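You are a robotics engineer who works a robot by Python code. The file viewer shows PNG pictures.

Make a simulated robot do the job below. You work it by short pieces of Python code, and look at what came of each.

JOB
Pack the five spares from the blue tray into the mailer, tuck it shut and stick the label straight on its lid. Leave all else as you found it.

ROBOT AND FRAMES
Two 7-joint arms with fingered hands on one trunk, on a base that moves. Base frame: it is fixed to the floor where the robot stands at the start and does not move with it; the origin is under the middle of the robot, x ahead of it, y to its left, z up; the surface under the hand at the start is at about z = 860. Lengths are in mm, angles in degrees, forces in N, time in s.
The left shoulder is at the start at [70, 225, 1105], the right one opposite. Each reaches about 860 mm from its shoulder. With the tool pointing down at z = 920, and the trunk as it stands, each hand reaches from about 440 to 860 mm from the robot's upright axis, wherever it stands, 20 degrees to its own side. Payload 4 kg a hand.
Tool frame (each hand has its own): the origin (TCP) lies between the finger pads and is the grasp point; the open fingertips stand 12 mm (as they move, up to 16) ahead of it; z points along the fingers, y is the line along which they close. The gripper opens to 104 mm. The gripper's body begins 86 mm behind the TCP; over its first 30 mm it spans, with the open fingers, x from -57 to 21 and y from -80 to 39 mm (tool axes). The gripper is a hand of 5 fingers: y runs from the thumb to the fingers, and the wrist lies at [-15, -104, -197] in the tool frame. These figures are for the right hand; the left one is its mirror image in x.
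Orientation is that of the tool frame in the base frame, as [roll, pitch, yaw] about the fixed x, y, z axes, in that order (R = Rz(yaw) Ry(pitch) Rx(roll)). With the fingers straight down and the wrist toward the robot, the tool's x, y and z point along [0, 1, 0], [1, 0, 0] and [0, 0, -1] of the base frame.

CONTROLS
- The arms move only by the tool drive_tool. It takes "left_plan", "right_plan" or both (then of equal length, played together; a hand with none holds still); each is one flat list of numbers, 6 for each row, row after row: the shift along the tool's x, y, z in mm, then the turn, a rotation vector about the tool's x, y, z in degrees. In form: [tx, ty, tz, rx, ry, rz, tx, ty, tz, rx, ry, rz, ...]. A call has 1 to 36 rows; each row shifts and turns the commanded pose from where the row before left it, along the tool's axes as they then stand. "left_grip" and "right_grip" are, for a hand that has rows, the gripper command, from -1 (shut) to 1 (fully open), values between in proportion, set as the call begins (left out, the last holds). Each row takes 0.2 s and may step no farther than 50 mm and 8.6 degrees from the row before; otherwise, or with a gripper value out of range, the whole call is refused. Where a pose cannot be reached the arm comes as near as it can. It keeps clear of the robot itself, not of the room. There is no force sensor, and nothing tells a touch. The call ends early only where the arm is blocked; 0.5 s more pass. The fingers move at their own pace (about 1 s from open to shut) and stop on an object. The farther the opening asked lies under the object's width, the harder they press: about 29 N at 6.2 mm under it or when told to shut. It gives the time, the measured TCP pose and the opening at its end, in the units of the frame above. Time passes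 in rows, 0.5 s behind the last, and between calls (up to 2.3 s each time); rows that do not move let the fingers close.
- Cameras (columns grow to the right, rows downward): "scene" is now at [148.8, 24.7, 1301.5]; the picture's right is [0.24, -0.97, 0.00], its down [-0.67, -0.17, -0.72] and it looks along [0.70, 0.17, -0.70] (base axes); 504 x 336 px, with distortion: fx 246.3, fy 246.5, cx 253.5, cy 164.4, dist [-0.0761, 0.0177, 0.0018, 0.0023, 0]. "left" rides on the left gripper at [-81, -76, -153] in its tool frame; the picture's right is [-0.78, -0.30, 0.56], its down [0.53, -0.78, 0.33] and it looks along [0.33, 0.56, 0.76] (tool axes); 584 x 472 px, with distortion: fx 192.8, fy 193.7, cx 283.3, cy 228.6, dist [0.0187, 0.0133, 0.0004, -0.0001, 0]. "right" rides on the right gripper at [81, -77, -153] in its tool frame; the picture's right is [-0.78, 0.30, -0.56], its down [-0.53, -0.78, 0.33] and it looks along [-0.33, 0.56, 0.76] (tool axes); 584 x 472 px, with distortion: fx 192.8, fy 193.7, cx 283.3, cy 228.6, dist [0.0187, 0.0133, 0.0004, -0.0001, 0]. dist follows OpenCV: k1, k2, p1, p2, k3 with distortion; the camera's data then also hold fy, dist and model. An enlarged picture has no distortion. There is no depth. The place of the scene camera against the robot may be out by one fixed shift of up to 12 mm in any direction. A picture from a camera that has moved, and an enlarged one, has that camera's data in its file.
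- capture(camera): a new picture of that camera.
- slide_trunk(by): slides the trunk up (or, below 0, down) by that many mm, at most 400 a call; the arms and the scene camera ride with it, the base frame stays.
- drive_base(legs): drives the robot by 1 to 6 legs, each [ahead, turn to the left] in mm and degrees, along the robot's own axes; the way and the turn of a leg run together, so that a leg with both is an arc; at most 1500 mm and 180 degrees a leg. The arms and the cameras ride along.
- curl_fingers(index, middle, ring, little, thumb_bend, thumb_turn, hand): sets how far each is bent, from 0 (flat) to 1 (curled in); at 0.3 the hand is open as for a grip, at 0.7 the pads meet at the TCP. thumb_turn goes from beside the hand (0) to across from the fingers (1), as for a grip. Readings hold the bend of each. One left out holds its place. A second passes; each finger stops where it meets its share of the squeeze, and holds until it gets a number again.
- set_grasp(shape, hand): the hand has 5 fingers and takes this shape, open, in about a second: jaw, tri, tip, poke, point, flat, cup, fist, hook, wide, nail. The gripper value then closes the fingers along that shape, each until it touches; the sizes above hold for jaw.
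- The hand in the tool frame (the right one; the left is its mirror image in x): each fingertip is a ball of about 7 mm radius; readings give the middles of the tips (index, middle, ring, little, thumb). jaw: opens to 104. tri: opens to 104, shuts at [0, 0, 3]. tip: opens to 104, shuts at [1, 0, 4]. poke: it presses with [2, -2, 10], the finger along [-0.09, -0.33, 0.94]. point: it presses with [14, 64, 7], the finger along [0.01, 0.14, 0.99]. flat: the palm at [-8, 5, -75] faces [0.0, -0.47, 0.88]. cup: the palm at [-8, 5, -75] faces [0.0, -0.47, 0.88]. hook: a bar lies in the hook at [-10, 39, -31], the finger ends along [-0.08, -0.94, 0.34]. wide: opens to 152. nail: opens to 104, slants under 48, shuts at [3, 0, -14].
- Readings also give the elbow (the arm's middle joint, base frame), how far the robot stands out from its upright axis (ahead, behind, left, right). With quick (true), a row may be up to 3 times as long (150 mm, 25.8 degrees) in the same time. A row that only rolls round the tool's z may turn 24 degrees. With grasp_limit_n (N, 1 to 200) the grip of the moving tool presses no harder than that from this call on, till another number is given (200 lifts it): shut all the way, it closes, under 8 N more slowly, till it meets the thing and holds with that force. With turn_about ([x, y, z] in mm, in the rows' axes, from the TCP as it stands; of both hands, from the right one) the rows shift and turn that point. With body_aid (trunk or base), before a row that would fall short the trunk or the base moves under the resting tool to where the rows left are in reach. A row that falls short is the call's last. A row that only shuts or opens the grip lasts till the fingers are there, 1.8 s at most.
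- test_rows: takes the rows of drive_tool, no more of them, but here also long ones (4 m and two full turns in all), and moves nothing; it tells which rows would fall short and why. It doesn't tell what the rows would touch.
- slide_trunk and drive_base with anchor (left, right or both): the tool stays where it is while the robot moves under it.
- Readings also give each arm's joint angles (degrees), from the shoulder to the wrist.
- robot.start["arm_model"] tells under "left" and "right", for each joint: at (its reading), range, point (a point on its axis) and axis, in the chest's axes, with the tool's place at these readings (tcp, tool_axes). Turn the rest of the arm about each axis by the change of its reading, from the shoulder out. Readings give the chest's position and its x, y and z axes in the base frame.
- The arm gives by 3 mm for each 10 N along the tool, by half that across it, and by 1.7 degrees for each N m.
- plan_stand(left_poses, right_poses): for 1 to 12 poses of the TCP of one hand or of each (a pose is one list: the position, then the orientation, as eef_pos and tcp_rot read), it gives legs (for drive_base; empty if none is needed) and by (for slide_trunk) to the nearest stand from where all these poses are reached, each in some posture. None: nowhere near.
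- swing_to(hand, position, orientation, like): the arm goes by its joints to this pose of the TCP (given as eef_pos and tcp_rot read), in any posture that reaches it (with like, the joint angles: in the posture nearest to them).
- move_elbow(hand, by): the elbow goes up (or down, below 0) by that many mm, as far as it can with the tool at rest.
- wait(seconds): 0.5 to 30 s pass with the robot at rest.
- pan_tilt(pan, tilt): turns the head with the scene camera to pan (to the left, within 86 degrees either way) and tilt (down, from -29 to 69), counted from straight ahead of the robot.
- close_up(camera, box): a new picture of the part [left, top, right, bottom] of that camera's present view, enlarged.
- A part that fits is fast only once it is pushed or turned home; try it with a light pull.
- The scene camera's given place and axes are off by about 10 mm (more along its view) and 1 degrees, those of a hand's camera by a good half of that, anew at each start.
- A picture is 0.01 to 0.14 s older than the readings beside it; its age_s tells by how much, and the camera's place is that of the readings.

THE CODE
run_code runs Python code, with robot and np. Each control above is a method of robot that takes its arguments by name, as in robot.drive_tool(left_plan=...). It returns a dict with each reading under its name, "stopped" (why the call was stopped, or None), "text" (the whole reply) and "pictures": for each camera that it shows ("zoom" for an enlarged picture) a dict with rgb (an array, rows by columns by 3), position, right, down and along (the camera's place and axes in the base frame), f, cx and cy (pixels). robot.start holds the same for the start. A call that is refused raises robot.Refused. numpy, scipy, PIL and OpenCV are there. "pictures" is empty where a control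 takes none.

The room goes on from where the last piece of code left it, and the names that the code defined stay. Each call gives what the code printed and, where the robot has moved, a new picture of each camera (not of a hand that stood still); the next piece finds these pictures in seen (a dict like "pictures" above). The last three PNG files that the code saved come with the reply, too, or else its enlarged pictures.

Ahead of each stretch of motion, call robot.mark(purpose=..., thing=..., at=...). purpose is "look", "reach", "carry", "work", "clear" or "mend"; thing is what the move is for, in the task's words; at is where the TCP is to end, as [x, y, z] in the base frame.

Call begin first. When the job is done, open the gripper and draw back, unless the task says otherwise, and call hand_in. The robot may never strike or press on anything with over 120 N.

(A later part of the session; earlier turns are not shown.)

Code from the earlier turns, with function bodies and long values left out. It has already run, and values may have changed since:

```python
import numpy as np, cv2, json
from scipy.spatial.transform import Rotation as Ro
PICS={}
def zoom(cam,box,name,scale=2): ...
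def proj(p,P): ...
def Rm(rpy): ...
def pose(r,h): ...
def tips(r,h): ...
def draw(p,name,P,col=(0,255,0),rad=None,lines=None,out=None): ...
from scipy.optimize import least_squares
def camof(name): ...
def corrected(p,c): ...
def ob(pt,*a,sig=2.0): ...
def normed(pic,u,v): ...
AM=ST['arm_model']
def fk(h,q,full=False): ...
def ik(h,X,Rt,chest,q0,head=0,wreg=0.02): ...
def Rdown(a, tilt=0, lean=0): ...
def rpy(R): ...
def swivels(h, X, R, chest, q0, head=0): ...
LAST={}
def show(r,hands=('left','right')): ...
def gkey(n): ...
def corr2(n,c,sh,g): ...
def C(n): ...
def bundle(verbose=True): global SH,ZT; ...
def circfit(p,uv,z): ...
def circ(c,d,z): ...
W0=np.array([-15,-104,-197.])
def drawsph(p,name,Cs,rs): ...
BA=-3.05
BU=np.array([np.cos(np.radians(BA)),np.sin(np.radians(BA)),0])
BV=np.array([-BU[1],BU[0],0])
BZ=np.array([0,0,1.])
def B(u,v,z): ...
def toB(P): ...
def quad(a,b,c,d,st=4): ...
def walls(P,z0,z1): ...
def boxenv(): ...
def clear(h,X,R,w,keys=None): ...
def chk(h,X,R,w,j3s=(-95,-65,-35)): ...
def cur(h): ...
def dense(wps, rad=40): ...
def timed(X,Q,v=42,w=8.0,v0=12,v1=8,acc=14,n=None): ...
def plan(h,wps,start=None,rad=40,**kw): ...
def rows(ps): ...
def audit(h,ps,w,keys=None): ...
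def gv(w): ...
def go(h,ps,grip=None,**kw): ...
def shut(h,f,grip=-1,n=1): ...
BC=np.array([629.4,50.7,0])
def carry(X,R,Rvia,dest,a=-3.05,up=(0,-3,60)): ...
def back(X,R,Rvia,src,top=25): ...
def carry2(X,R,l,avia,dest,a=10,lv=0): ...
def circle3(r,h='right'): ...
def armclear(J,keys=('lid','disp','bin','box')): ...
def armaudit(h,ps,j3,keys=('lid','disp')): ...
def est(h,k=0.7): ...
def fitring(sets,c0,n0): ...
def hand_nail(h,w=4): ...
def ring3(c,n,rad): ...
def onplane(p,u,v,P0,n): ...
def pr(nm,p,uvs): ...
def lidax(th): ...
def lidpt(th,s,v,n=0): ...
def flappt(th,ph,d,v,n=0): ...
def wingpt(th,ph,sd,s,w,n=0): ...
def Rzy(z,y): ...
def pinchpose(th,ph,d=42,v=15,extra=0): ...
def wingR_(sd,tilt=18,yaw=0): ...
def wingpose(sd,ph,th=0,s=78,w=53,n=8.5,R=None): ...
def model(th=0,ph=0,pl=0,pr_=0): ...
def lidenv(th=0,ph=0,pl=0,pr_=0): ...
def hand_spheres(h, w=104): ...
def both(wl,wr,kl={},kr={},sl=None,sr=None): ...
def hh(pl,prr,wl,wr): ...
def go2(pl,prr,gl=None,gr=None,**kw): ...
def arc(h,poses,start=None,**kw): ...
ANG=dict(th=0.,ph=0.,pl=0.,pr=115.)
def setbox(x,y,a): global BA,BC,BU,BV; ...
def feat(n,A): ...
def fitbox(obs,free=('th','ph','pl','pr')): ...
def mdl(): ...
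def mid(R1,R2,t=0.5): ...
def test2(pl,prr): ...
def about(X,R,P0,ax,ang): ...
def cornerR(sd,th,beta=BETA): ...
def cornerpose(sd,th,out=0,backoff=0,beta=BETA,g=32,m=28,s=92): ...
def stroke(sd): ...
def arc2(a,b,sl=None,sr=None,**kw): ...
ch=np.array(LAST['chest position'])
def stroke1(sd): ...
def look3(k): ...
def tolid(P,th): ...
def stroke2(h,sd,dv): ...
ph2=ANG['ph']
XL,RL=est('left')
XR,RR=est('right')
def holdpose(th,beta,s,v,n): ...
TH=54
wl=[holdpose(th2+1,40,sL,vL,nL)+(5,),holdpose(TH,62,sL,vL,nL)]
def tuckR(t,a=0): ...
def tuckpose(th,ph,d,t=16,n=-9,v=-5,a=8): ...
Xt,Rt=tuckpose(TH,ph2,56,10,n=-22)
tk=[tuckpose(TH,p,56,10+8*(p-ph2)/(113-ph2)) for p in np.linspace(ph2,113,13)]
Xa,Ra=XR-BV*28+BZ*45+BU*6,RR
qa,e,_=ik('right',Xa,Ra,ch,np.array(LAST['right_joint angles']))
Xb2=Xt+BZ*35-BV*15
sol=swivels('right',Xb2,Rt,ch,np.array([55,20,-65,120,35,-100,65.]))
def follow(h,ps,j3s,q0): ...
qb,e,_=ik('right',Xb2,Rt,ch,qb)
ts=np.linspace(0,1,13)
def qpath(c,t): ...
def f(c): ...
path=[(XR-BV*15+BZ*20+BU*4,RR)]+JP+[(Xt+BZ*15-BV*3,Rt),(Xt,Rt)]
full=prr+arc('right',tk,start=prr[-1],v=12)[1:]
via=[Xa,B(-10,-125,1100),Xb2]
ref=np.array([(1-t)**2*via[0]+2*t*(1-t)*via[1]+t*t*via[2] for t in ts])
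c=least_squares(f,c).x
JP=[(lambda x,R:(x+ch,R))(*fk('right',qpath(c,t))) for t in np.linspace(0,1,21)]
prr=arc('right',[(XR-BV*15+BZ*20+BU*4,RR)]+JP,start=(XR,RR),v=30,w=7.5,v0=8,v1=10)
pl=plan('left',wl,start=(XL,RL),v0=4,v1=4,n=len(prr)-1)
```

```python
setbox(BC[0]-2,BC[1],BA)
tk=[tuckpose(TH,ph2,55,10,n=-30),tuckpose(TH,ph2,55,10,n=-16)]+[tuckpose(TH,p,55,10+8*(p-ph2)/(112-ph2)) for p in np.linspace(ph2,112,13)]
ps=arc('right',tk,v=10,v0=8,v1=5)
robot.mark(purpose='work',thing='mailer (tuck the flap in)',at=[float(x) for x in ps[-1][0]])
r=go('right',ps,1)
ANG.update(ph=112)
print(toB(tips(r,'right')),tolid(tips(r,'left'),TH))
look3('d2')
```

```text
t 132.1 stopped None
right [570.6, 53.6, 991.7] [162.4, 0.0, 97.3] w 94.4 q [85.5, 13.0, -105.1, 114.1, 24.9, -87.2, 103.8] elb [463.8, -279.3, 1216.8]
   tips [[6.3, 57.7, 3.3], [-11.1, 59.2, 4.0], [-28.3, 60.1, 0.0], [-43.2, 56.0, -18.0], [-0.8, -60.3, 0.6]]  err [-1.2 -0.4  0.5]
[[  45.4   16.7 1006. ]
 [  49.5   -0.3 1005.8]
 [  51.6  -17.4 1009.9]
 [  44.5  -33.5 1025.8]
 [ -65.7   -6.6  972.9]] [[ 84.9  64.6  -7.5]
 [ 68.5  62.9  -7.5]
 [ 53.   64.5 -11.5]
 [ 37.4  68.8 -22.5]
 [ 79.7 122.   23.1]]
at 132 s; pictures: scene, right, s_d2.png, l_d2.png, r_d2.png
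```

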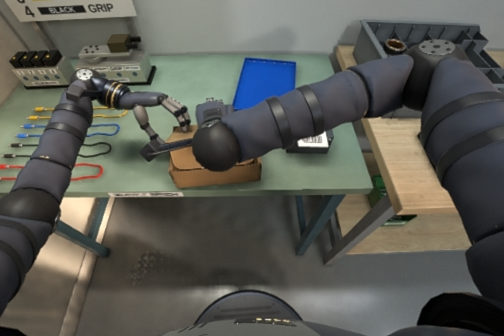

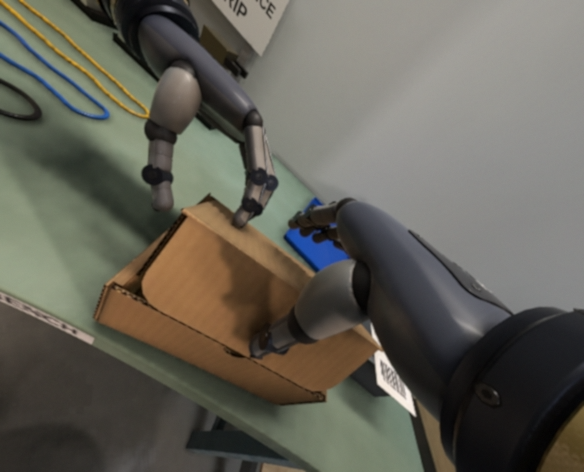

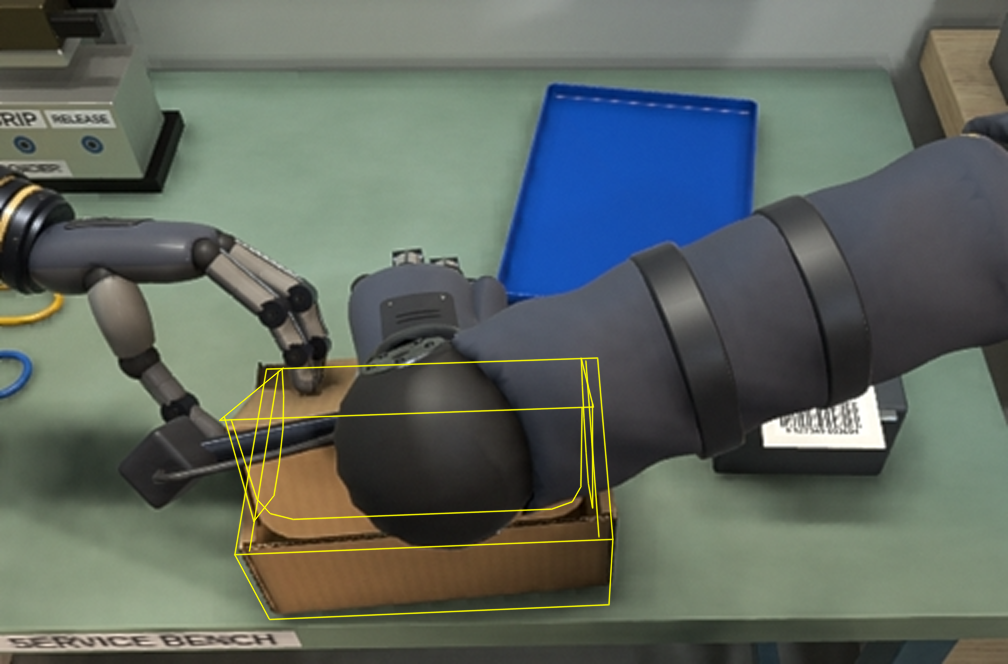

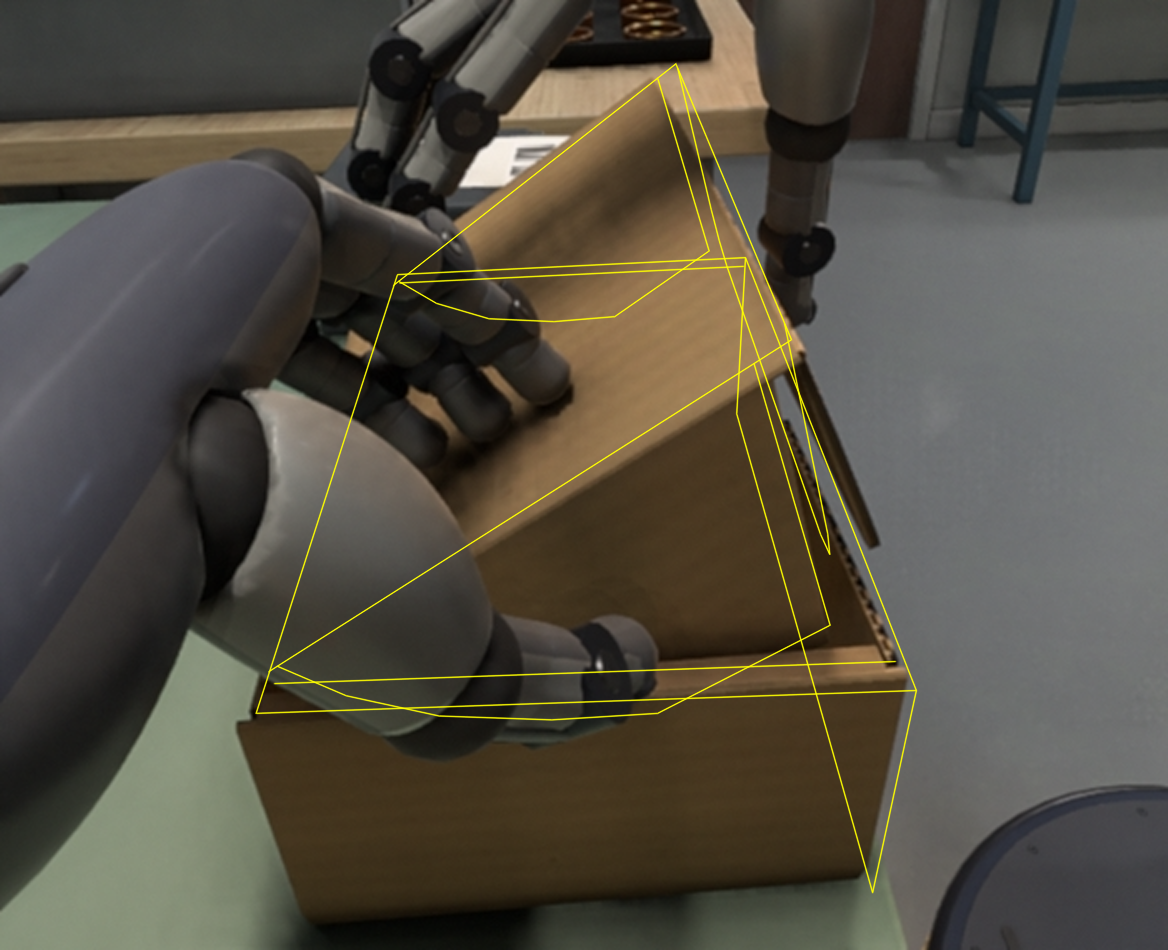

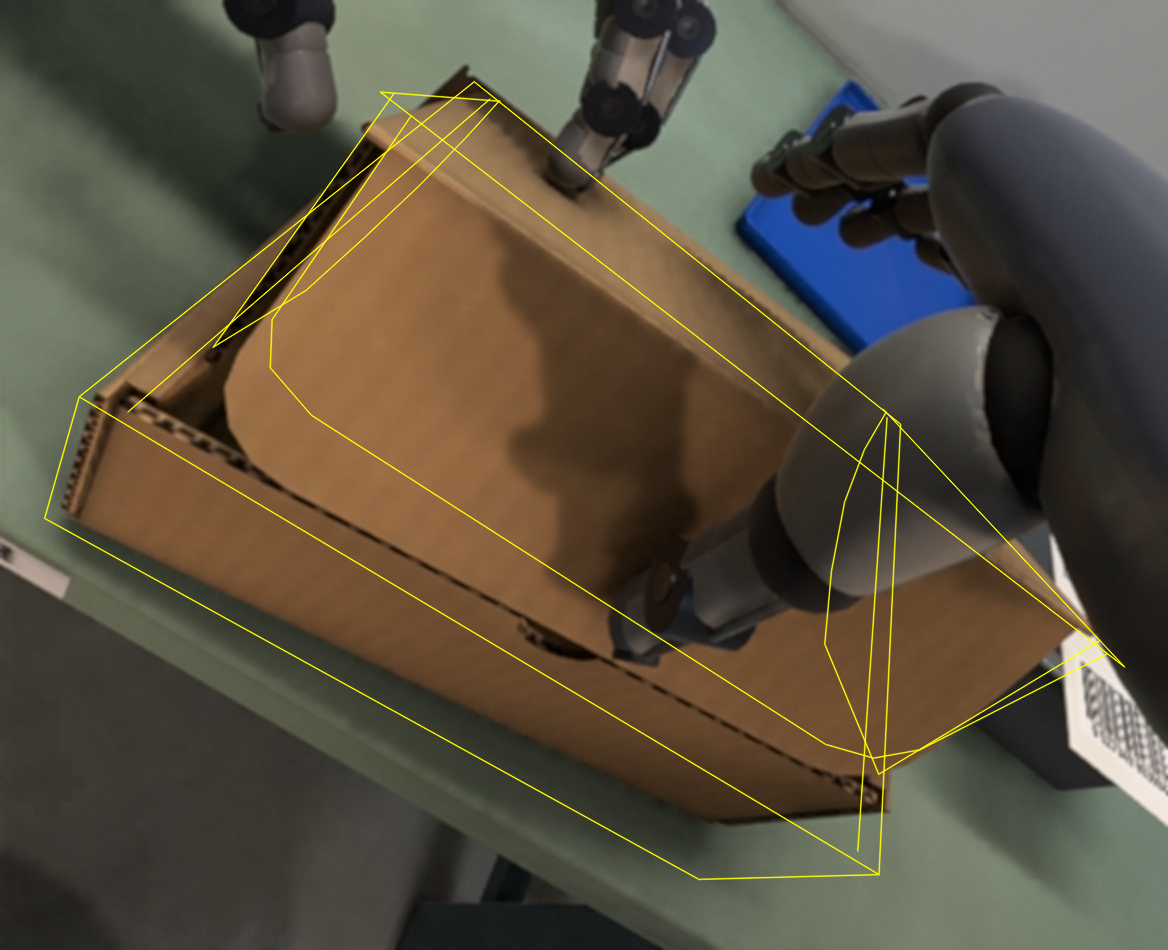

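```python
ANG.update(th=58,ph=102)
zoom('left',[300,225,380,305],'l_d2b')
zoom('right',[85,260,265,400],'r_d2b')
fitbox([('s_d2','FtL',240,546),('s_d2','FbL',275,614),('s_d2','FbR',612,586),('s_d2','FtR',617,517),('s_d2','BtL',259,365),('s_d2','flapL',272,529),('s_d2','flapR',575,511),
        ('l_d2','FtL',906,669),('l_d2','FbL',861,877),('l_d2','lidL',799,353),('l_d2','lidR',660,76),('l_d2','flapL',874,542),('l_d2','BtL',238,722),
        ('r_d2','FtL',99,397),('r_d2','FbL',66,511),('r_d2','FtR',888,810),('r_d2','FbR',718,822),('r_d2','lidL',364,127),('r_d2','BtL',465,68),('r_d2','flapL',237,447)],free=('th','ph'))
print('flap tip',toB(flappt(ANG['th'],ANG['ph'],71,0)),'thumb',toB(tips(LAST,'right')[4]),'left',tolid(tips(LAST,'left'),ANG['th']))
draw(C('l_d2'),'o1',None,lines=mdl())
```

```text
box [587.8  51.6   2.2] {'th': 57.0, 'ph': 98.1, 'pl': 90.0, 'pr': 90.0} res mm [2.7 1.  0.6 1.2 1.  2.4 2.6 2.4 0.8 2.  4.4 1.7 1.9 1.5 1.3 0.4 1.7 1.5
 1.  3.3]
flap tip [-75.4  -0.  951.4] thumb [-74.1  -3.3 972.9] left [[ 88.4  63.8  -9.3]
 [ 72.1  61.4  -8.4]
 [ 56.4  62.2 -11.7]
 [ 40.   65.4 -21.9]
 [ 82.1 121.8  19.8]]
at 132 s; pictures: l_d2b.png, r_d2b.png, o1.png
```

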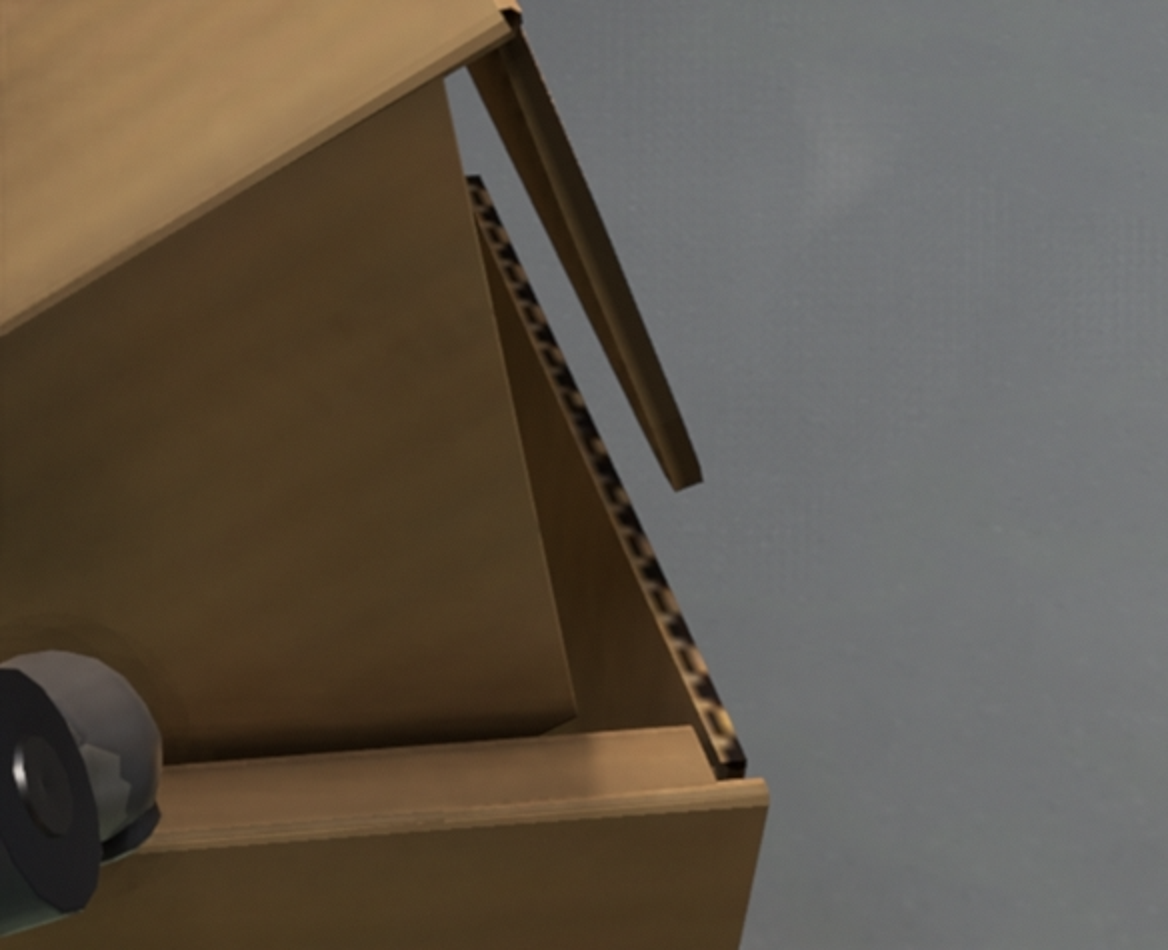

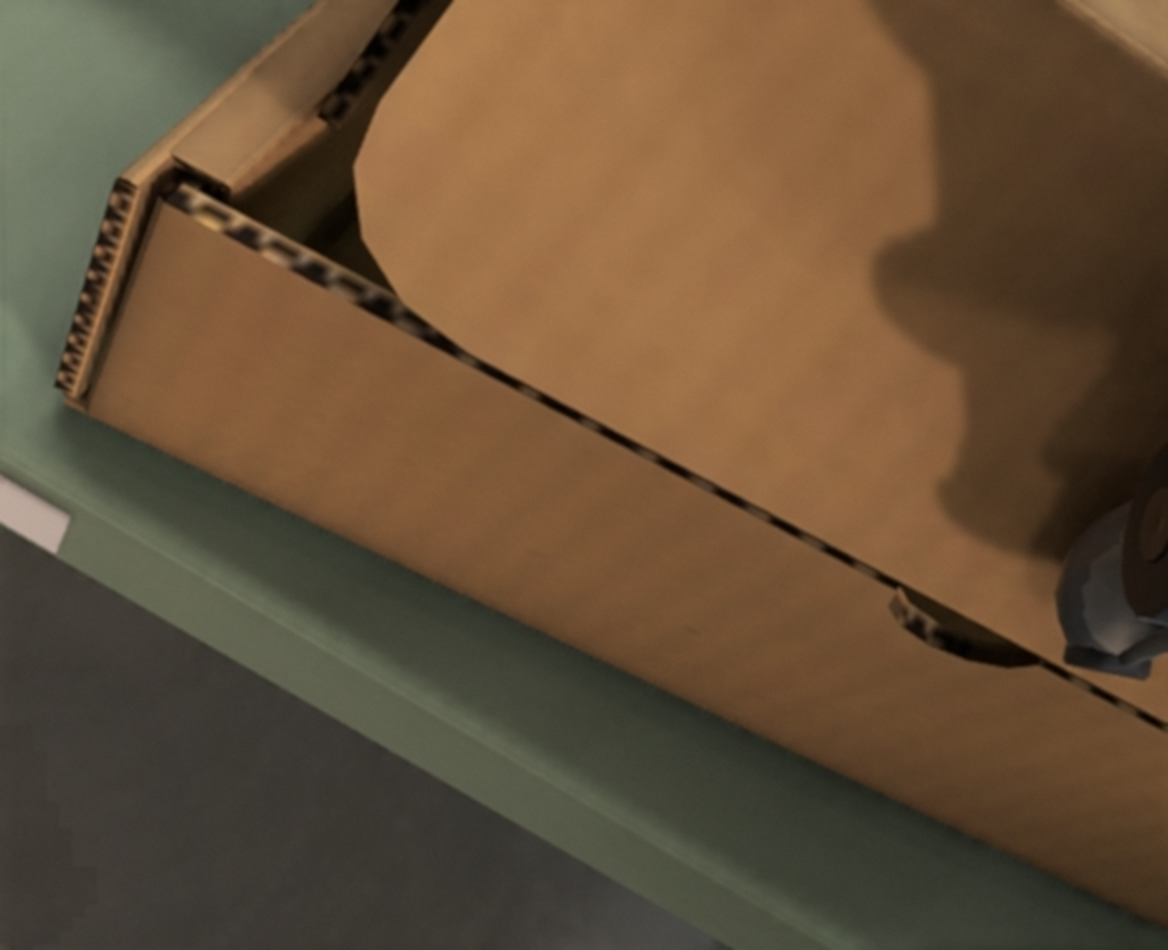

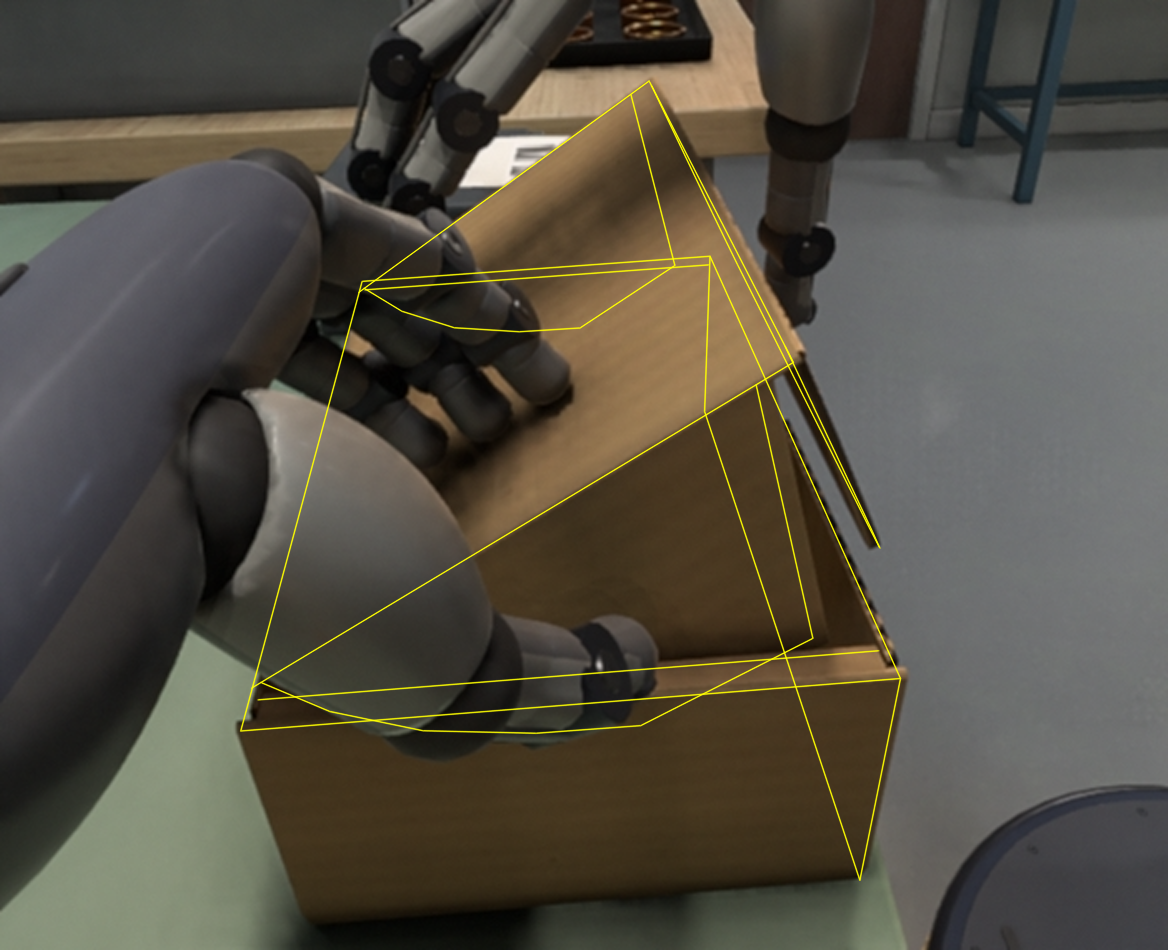

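```python
th3=ANG['th'];XL,RL=est('left');XR,RR=est('right')
ftl=np.array(LAST['left_fingertips']);FL=XL+RL@ftl[0];a3,b3=lidax(th3)
def lrot(db,dd):
    R=Ro.from_rotvec(-np.radians(dd)*BV).as_matrix()@Ro.from_rotvec(np.radians(db)*a3).as_matrix()@RL
    return FL-R@ftl[0],R
def thumbof(X,R): return toB(X+R@ftl[4])
s=least_squares(lambda x:thumbof(*lrot(*x))[1:]-[105.3,942.5],[20,10]);db,dd=s.x;print(s.x,thumbof(*lrot(db,dd)))
lp=[lrot(db*i,dd*j) for i,j in [(0.3,0.05),(0.6,0.1),(0.85,0.2),(0.97,0.4),(1,0.7),(1,1)]]
for X,R in lp: print(thumbof(X,R),np.round(X+R@(W0*[-1,1,1])),tolid(X+ftl[:4]@R.T,th3)[:,2])
psl=arc('left',lp,start=(XL,RL),v=10,w=6,v0=6,v1=3)
print(len(psl),hh(psl,[(XR,RR)]*len(psl),51,104))
t=robot.test_rows(left_plan=rows(psl))['text'].split('\n')[0];print(t)
if 'every row' in t:
    robot.mark(purpose='work',thing='mailer (hold it down, tuck the flap in)',at=[float(x) for x in psl[-1][0]])
    r=go('left',psl);print(toB(tips(r,'left')))
    ps=plan('right',[(XR+BU*10-BZ*0.5,RR)],start=(XR,RR),v=3.5,v0=3,v1=3)
    r=go('right',ps);print(toB(tips(r,'right'))[4])
    ANG['ph']=110
    look3('d3')
```

```text
[25.6 26.1] [  3.  104.2 944. ]
[-10.8 118.  961.2] [ 657.  342. 1052.] [ -9.4  -9.2 -12.7 -22.8]
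[-13.5 112.6 955. ] [ 640.  351. 1027.] [ -9.4  -9.9 -13.5 -23.3]
[-14.  107.5 949.8] [ 626.  356. 1007.] [ -9.4 -10.9 -15.1 -24.9]
[-10.7 104.9 946.4] [620. 357. 999.] [ -9.4 -12.5 -18.  -28.7]
[ -4.  104.2 944.4] [ 618.  357. 1002.] [ -9.4 -14.7 -22.1 -34.7]
[  3.  104.2 944. ] [ 617.  357. 1007.] [ -9.4 -16.7 -26.  -40.2]
9 [39, 41, 42, 42, 42, 41, 39, 38, 38]
every row is in reach
t 134.4 stopped None
left [590.6, 140.0, 974.3] [127.6, 8.6, -1.6] w 49.6 q [30.0, 22.0, -9.0, 67.1, 113.3, -92.7, -75.9] elb [306.6, 347.7, 996.7]
   tips [[-6.0, 33.5, 4.4], [10.8, 33.0, 4.2], [26.3, 33.5, -0.1], [41.9, 34.9, -11.8], [-0.4, -30.0, 3.4]]  err [-0.5  2.2  2.3]
[[   2.2   64.5  998.8]
 [  18.7   63.8  996. ]
 [  34.7   65.9  996.7]
 [  51.9   73.2 1002.5]
 [   2.9  104.   948.8]]
t 135.6 stopped None
right [577.5, 52.1, 988.7] [162.2, -0.3, 97.3] w 90.9 q [85.1, 13.4, -105.3, 112.5, 24.3, -85.5, 103.2] elb [461.2, -281.3, 1218.2]
   tips [[6.3, 57.7, 3.3], [-11.1, 59.2, 4.0], [-28.3, 60.1, 0.0], [-43.2, 56.0, -18.0], [2.2, -58.8, 0.9]]  err [-3.5 -2.  -2.4]
[-66.   -1.8 969.9]
at 138 s; pictures: scene, right, left, s_d3.png, l_d3.png, r_d3.png
```

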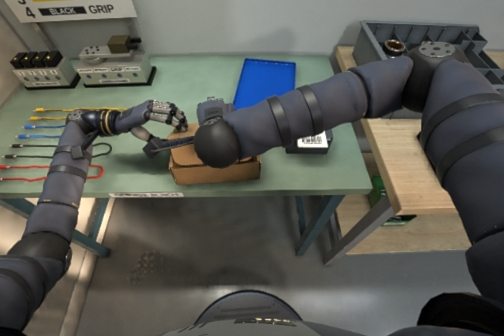

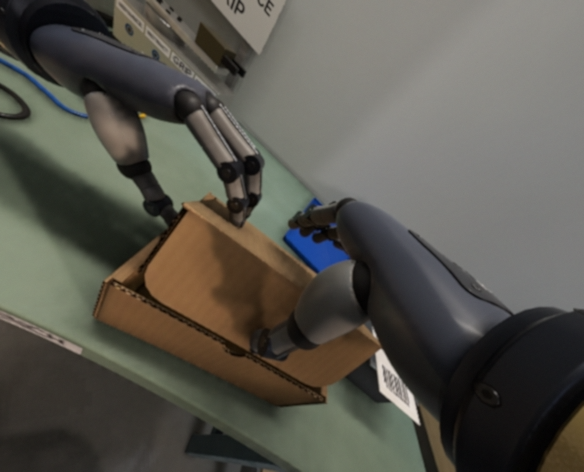

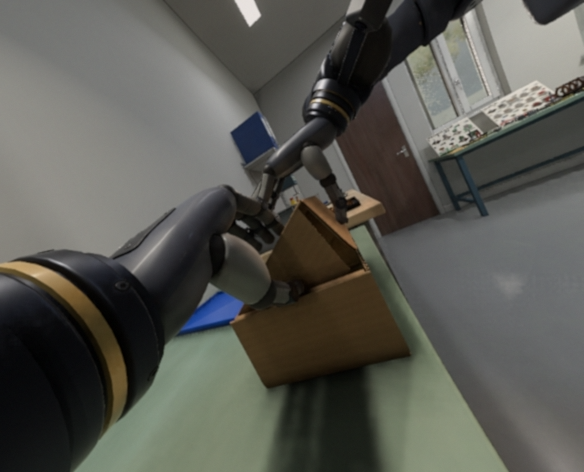

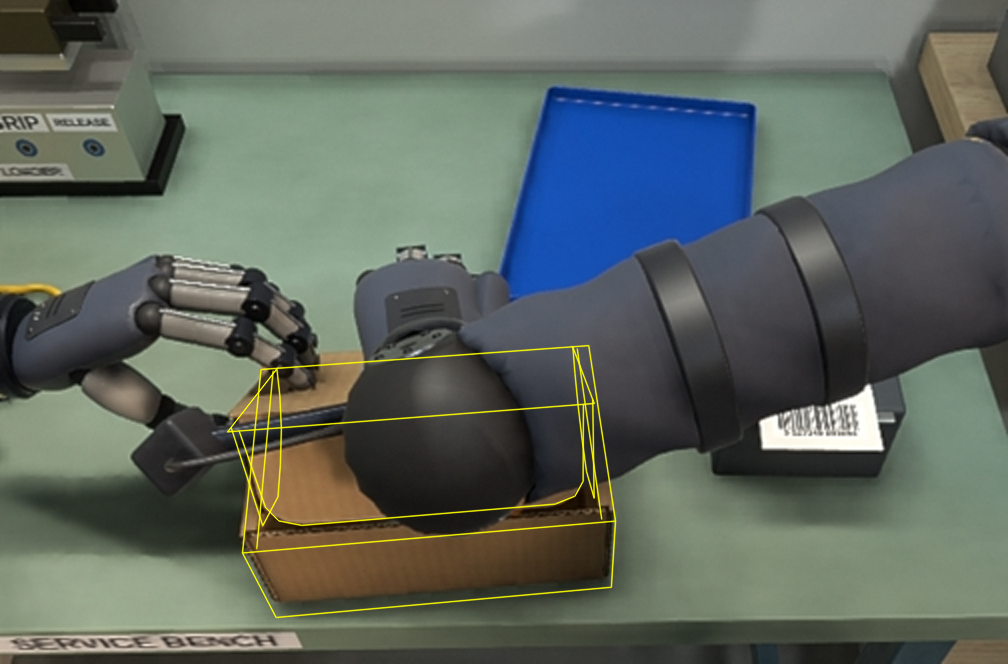

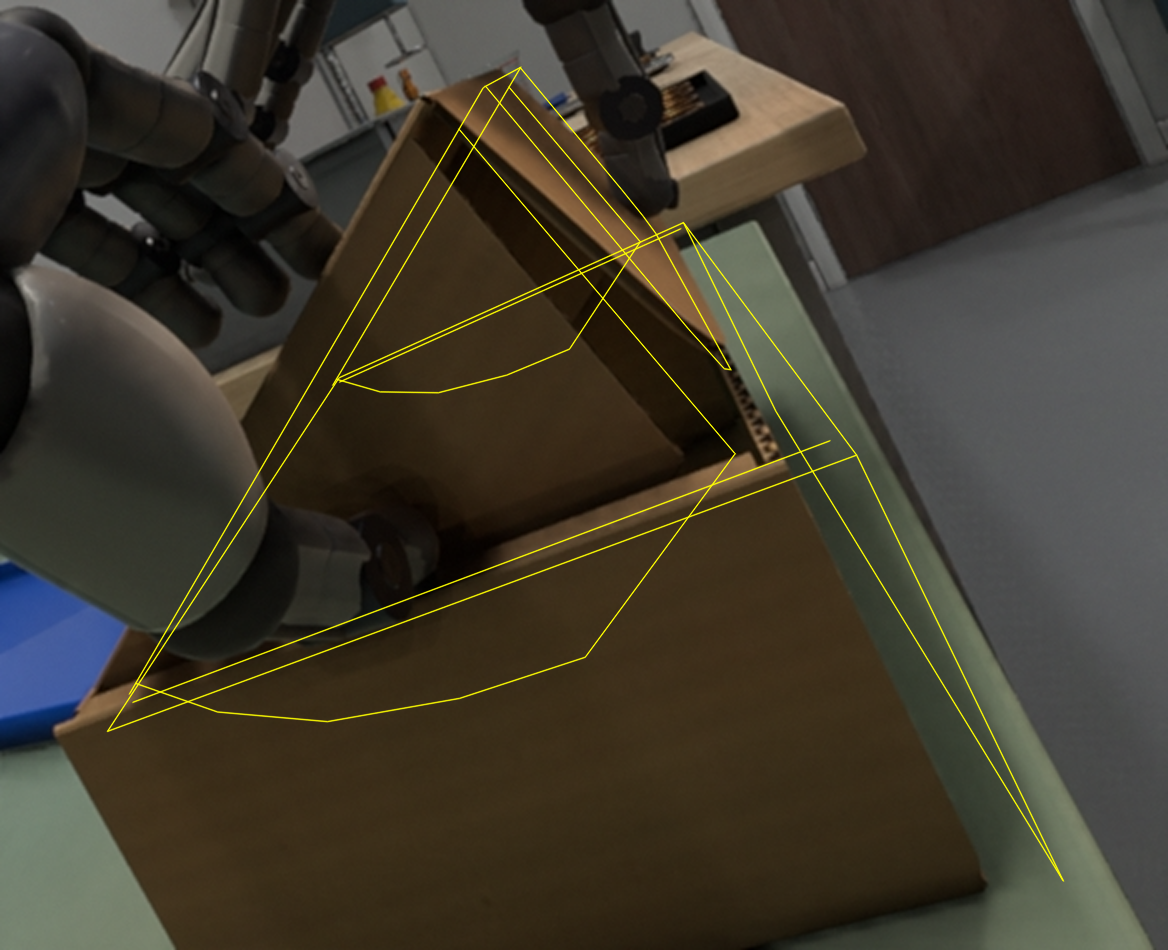

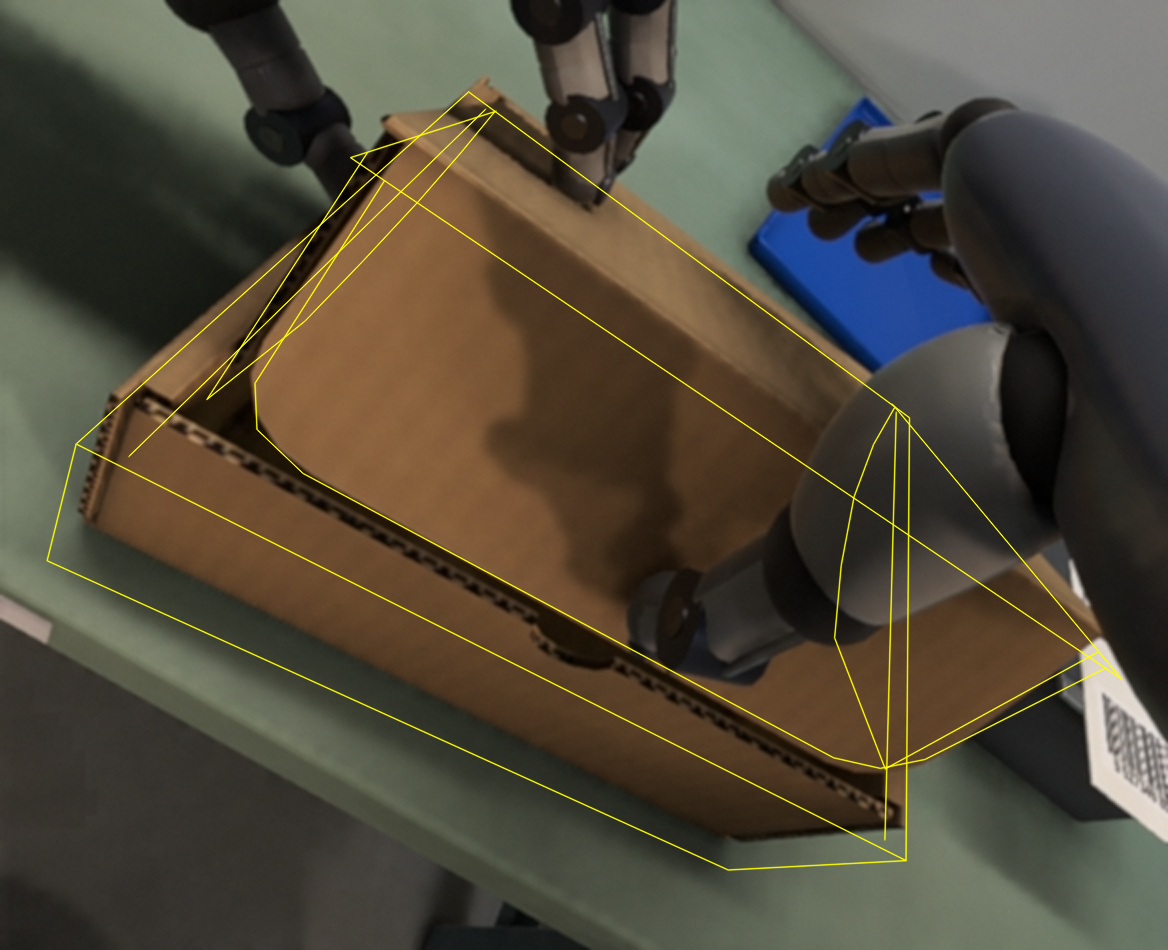

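```python
import inspect
obs=[('s_d3','FtL',240,534),('s_d3','FbL',274,601),('s_d3','FbR',610,579),('s_d3','FtR',614,509),
('l_d3','FtL',788,468),('l_d3','FbL',985,886),('l_d3','BtL',56,732),('l_d3','lidL',420,96),('l_d3','tipL',684,452),
('r_d3','FtL',111,398),('r_d3','FbL',82,513),('r_d3','FtR',903,826),('r_d3','FbR',730,839),('r_d3','lidL',385,120),('r_d3','BtL',483,78)]
fitbox(obs,free=('th','ph'))
print('tip',toB(flappt(ANG['th'],ANG['ph'],71,0)))
look3('e0')
print(tips(LAST,'right'), [toB(t) for t in tips(LAST,'right')])
print(tips(LAST,'left'), [toB(t) for t in tips(LAST,'left')])
```

```text
box [596.5  51.9   1.4] {'th': 56.2, 'ph': 110.0, 'pl': 90.0, 'pr': 90.0} res mm [2.6 1.7 1.6 1.6 2.1 3.3 3.1 2.3 3.2 1.8 1.8 0.5 0.3 1.4 1.2]
tip [-61.3  -0.  948.4]
[[ 632.2   65.4 1003.2]
 [ 636.    48.3 1002.9]
 [ 637.9   31.2 1006.9]
 [ 630.4   15.1 1022.7]
 [ 521.9   47.3  969.9]] [array([  36. ,   12.6, 1003.2]), array([  39.4,   -4.5, 1002.9]), array([  40.8,  -21.7, 1006.9]), array([  33. ,  -37.5, 1022.7]), array([-74.7,  -2.8, 969.9])]
[[ 587.9  115.8 1000.3]
 [ 604.5  115.9  997.5]
 [ 620.4  118.6  998.2]
 [ 637.2  126.6 1004.1]
 [ 587.9  156.8  948.8]] [array([  -7. ,   64.1, 1000.3]), array([  9.5,  63.8, 997.5]), array([ 25.4,  66.1, 998.2]), array([  42.5,   73.7, 1004.1]), array([ -6.1, 105.1, 948.8])]
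at 142 s; pictures: s_e0.png, l_e0.png, r_e0.png
```

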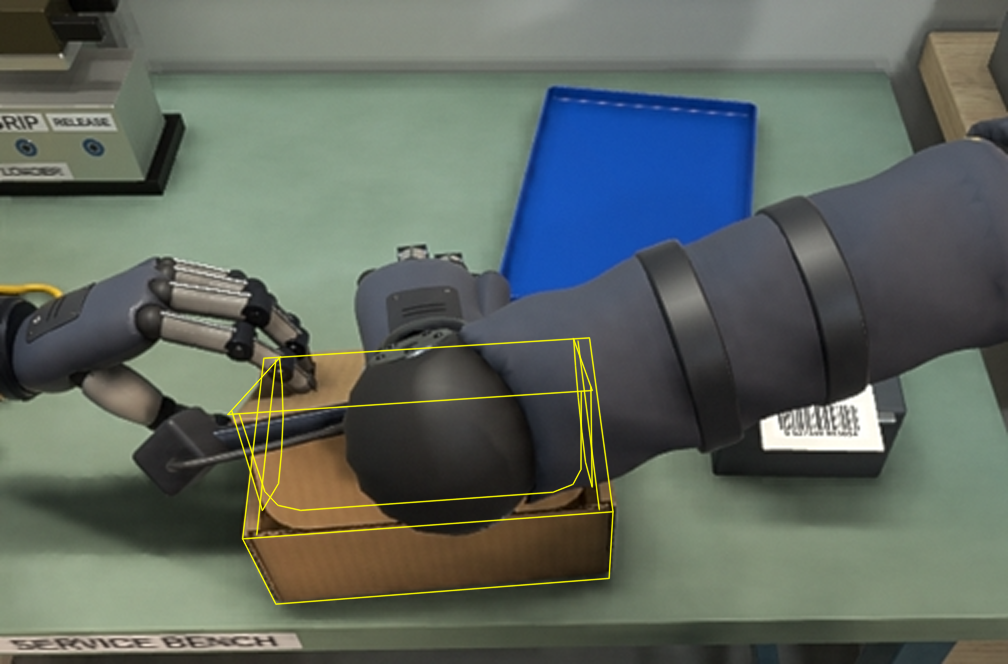

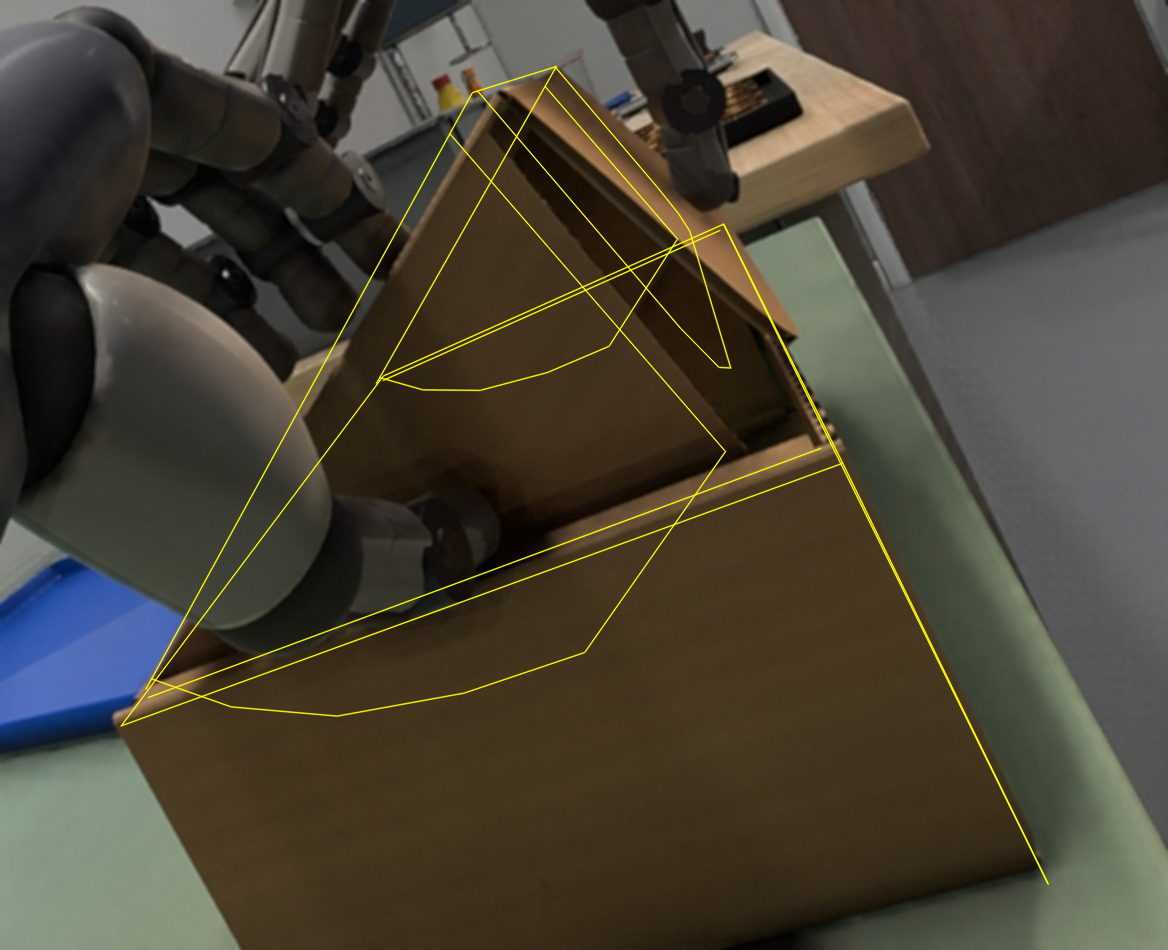

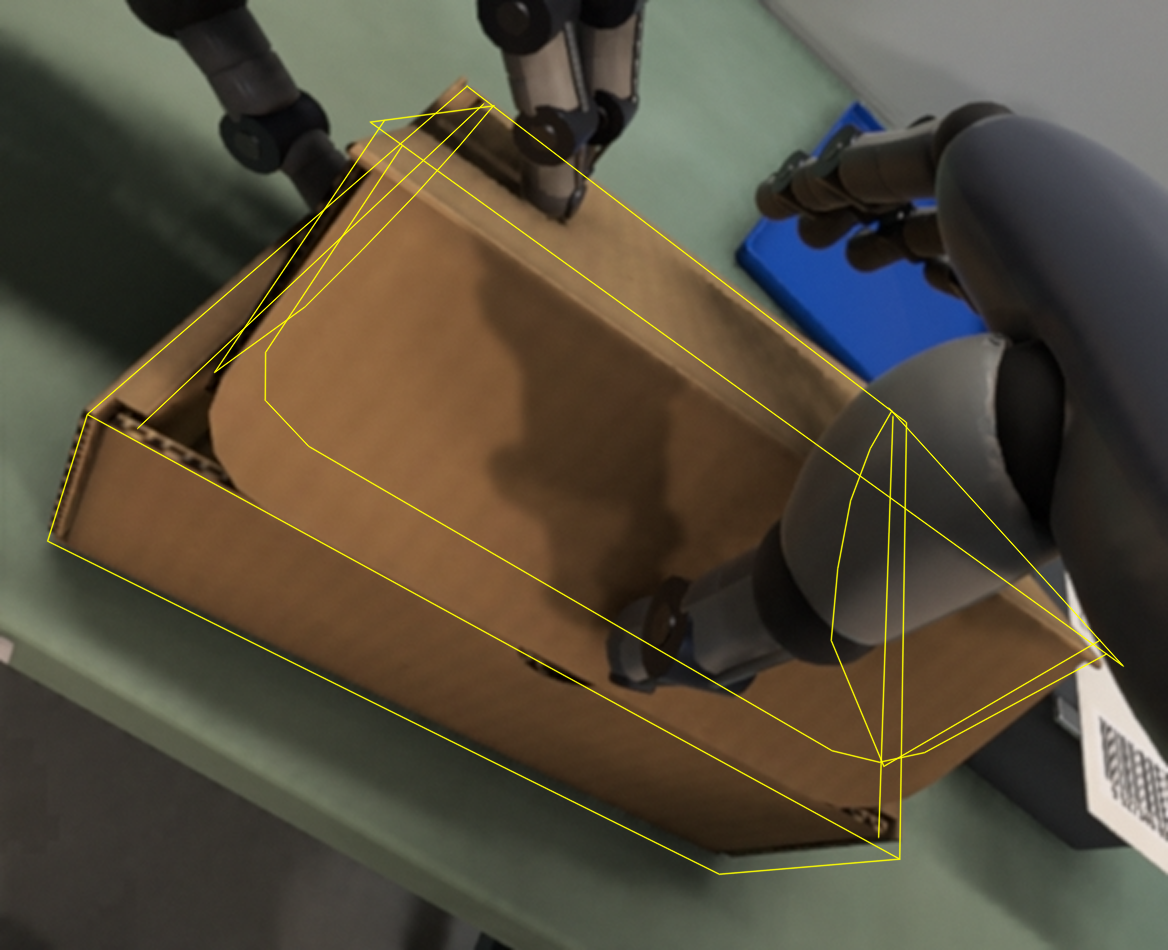

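```python
def zat(cam,P,half,name):
    PICS[cam[0]+'_tmp']=robot.capture(camera=cam)['pictures'][cam]
    uv=proj(C(cam[0]+'_tmp'),np.array([P]))[0]
    return zoom(cam,[int(uv[0]-half),int(uv[1]-half*0.8),int(uv[0]+half),int(uv[1]+half*0.8)],name)
zat('left',B(-70,60,945),42,'l_e1'); zat('right',B(-70,55,942),48,'r_e1'); zat('right',B(-70,-60,942),70,'r_e2')
```

```text
at 146 s; pictures: l_e1.png, r_e1.png, r_e2.png
```

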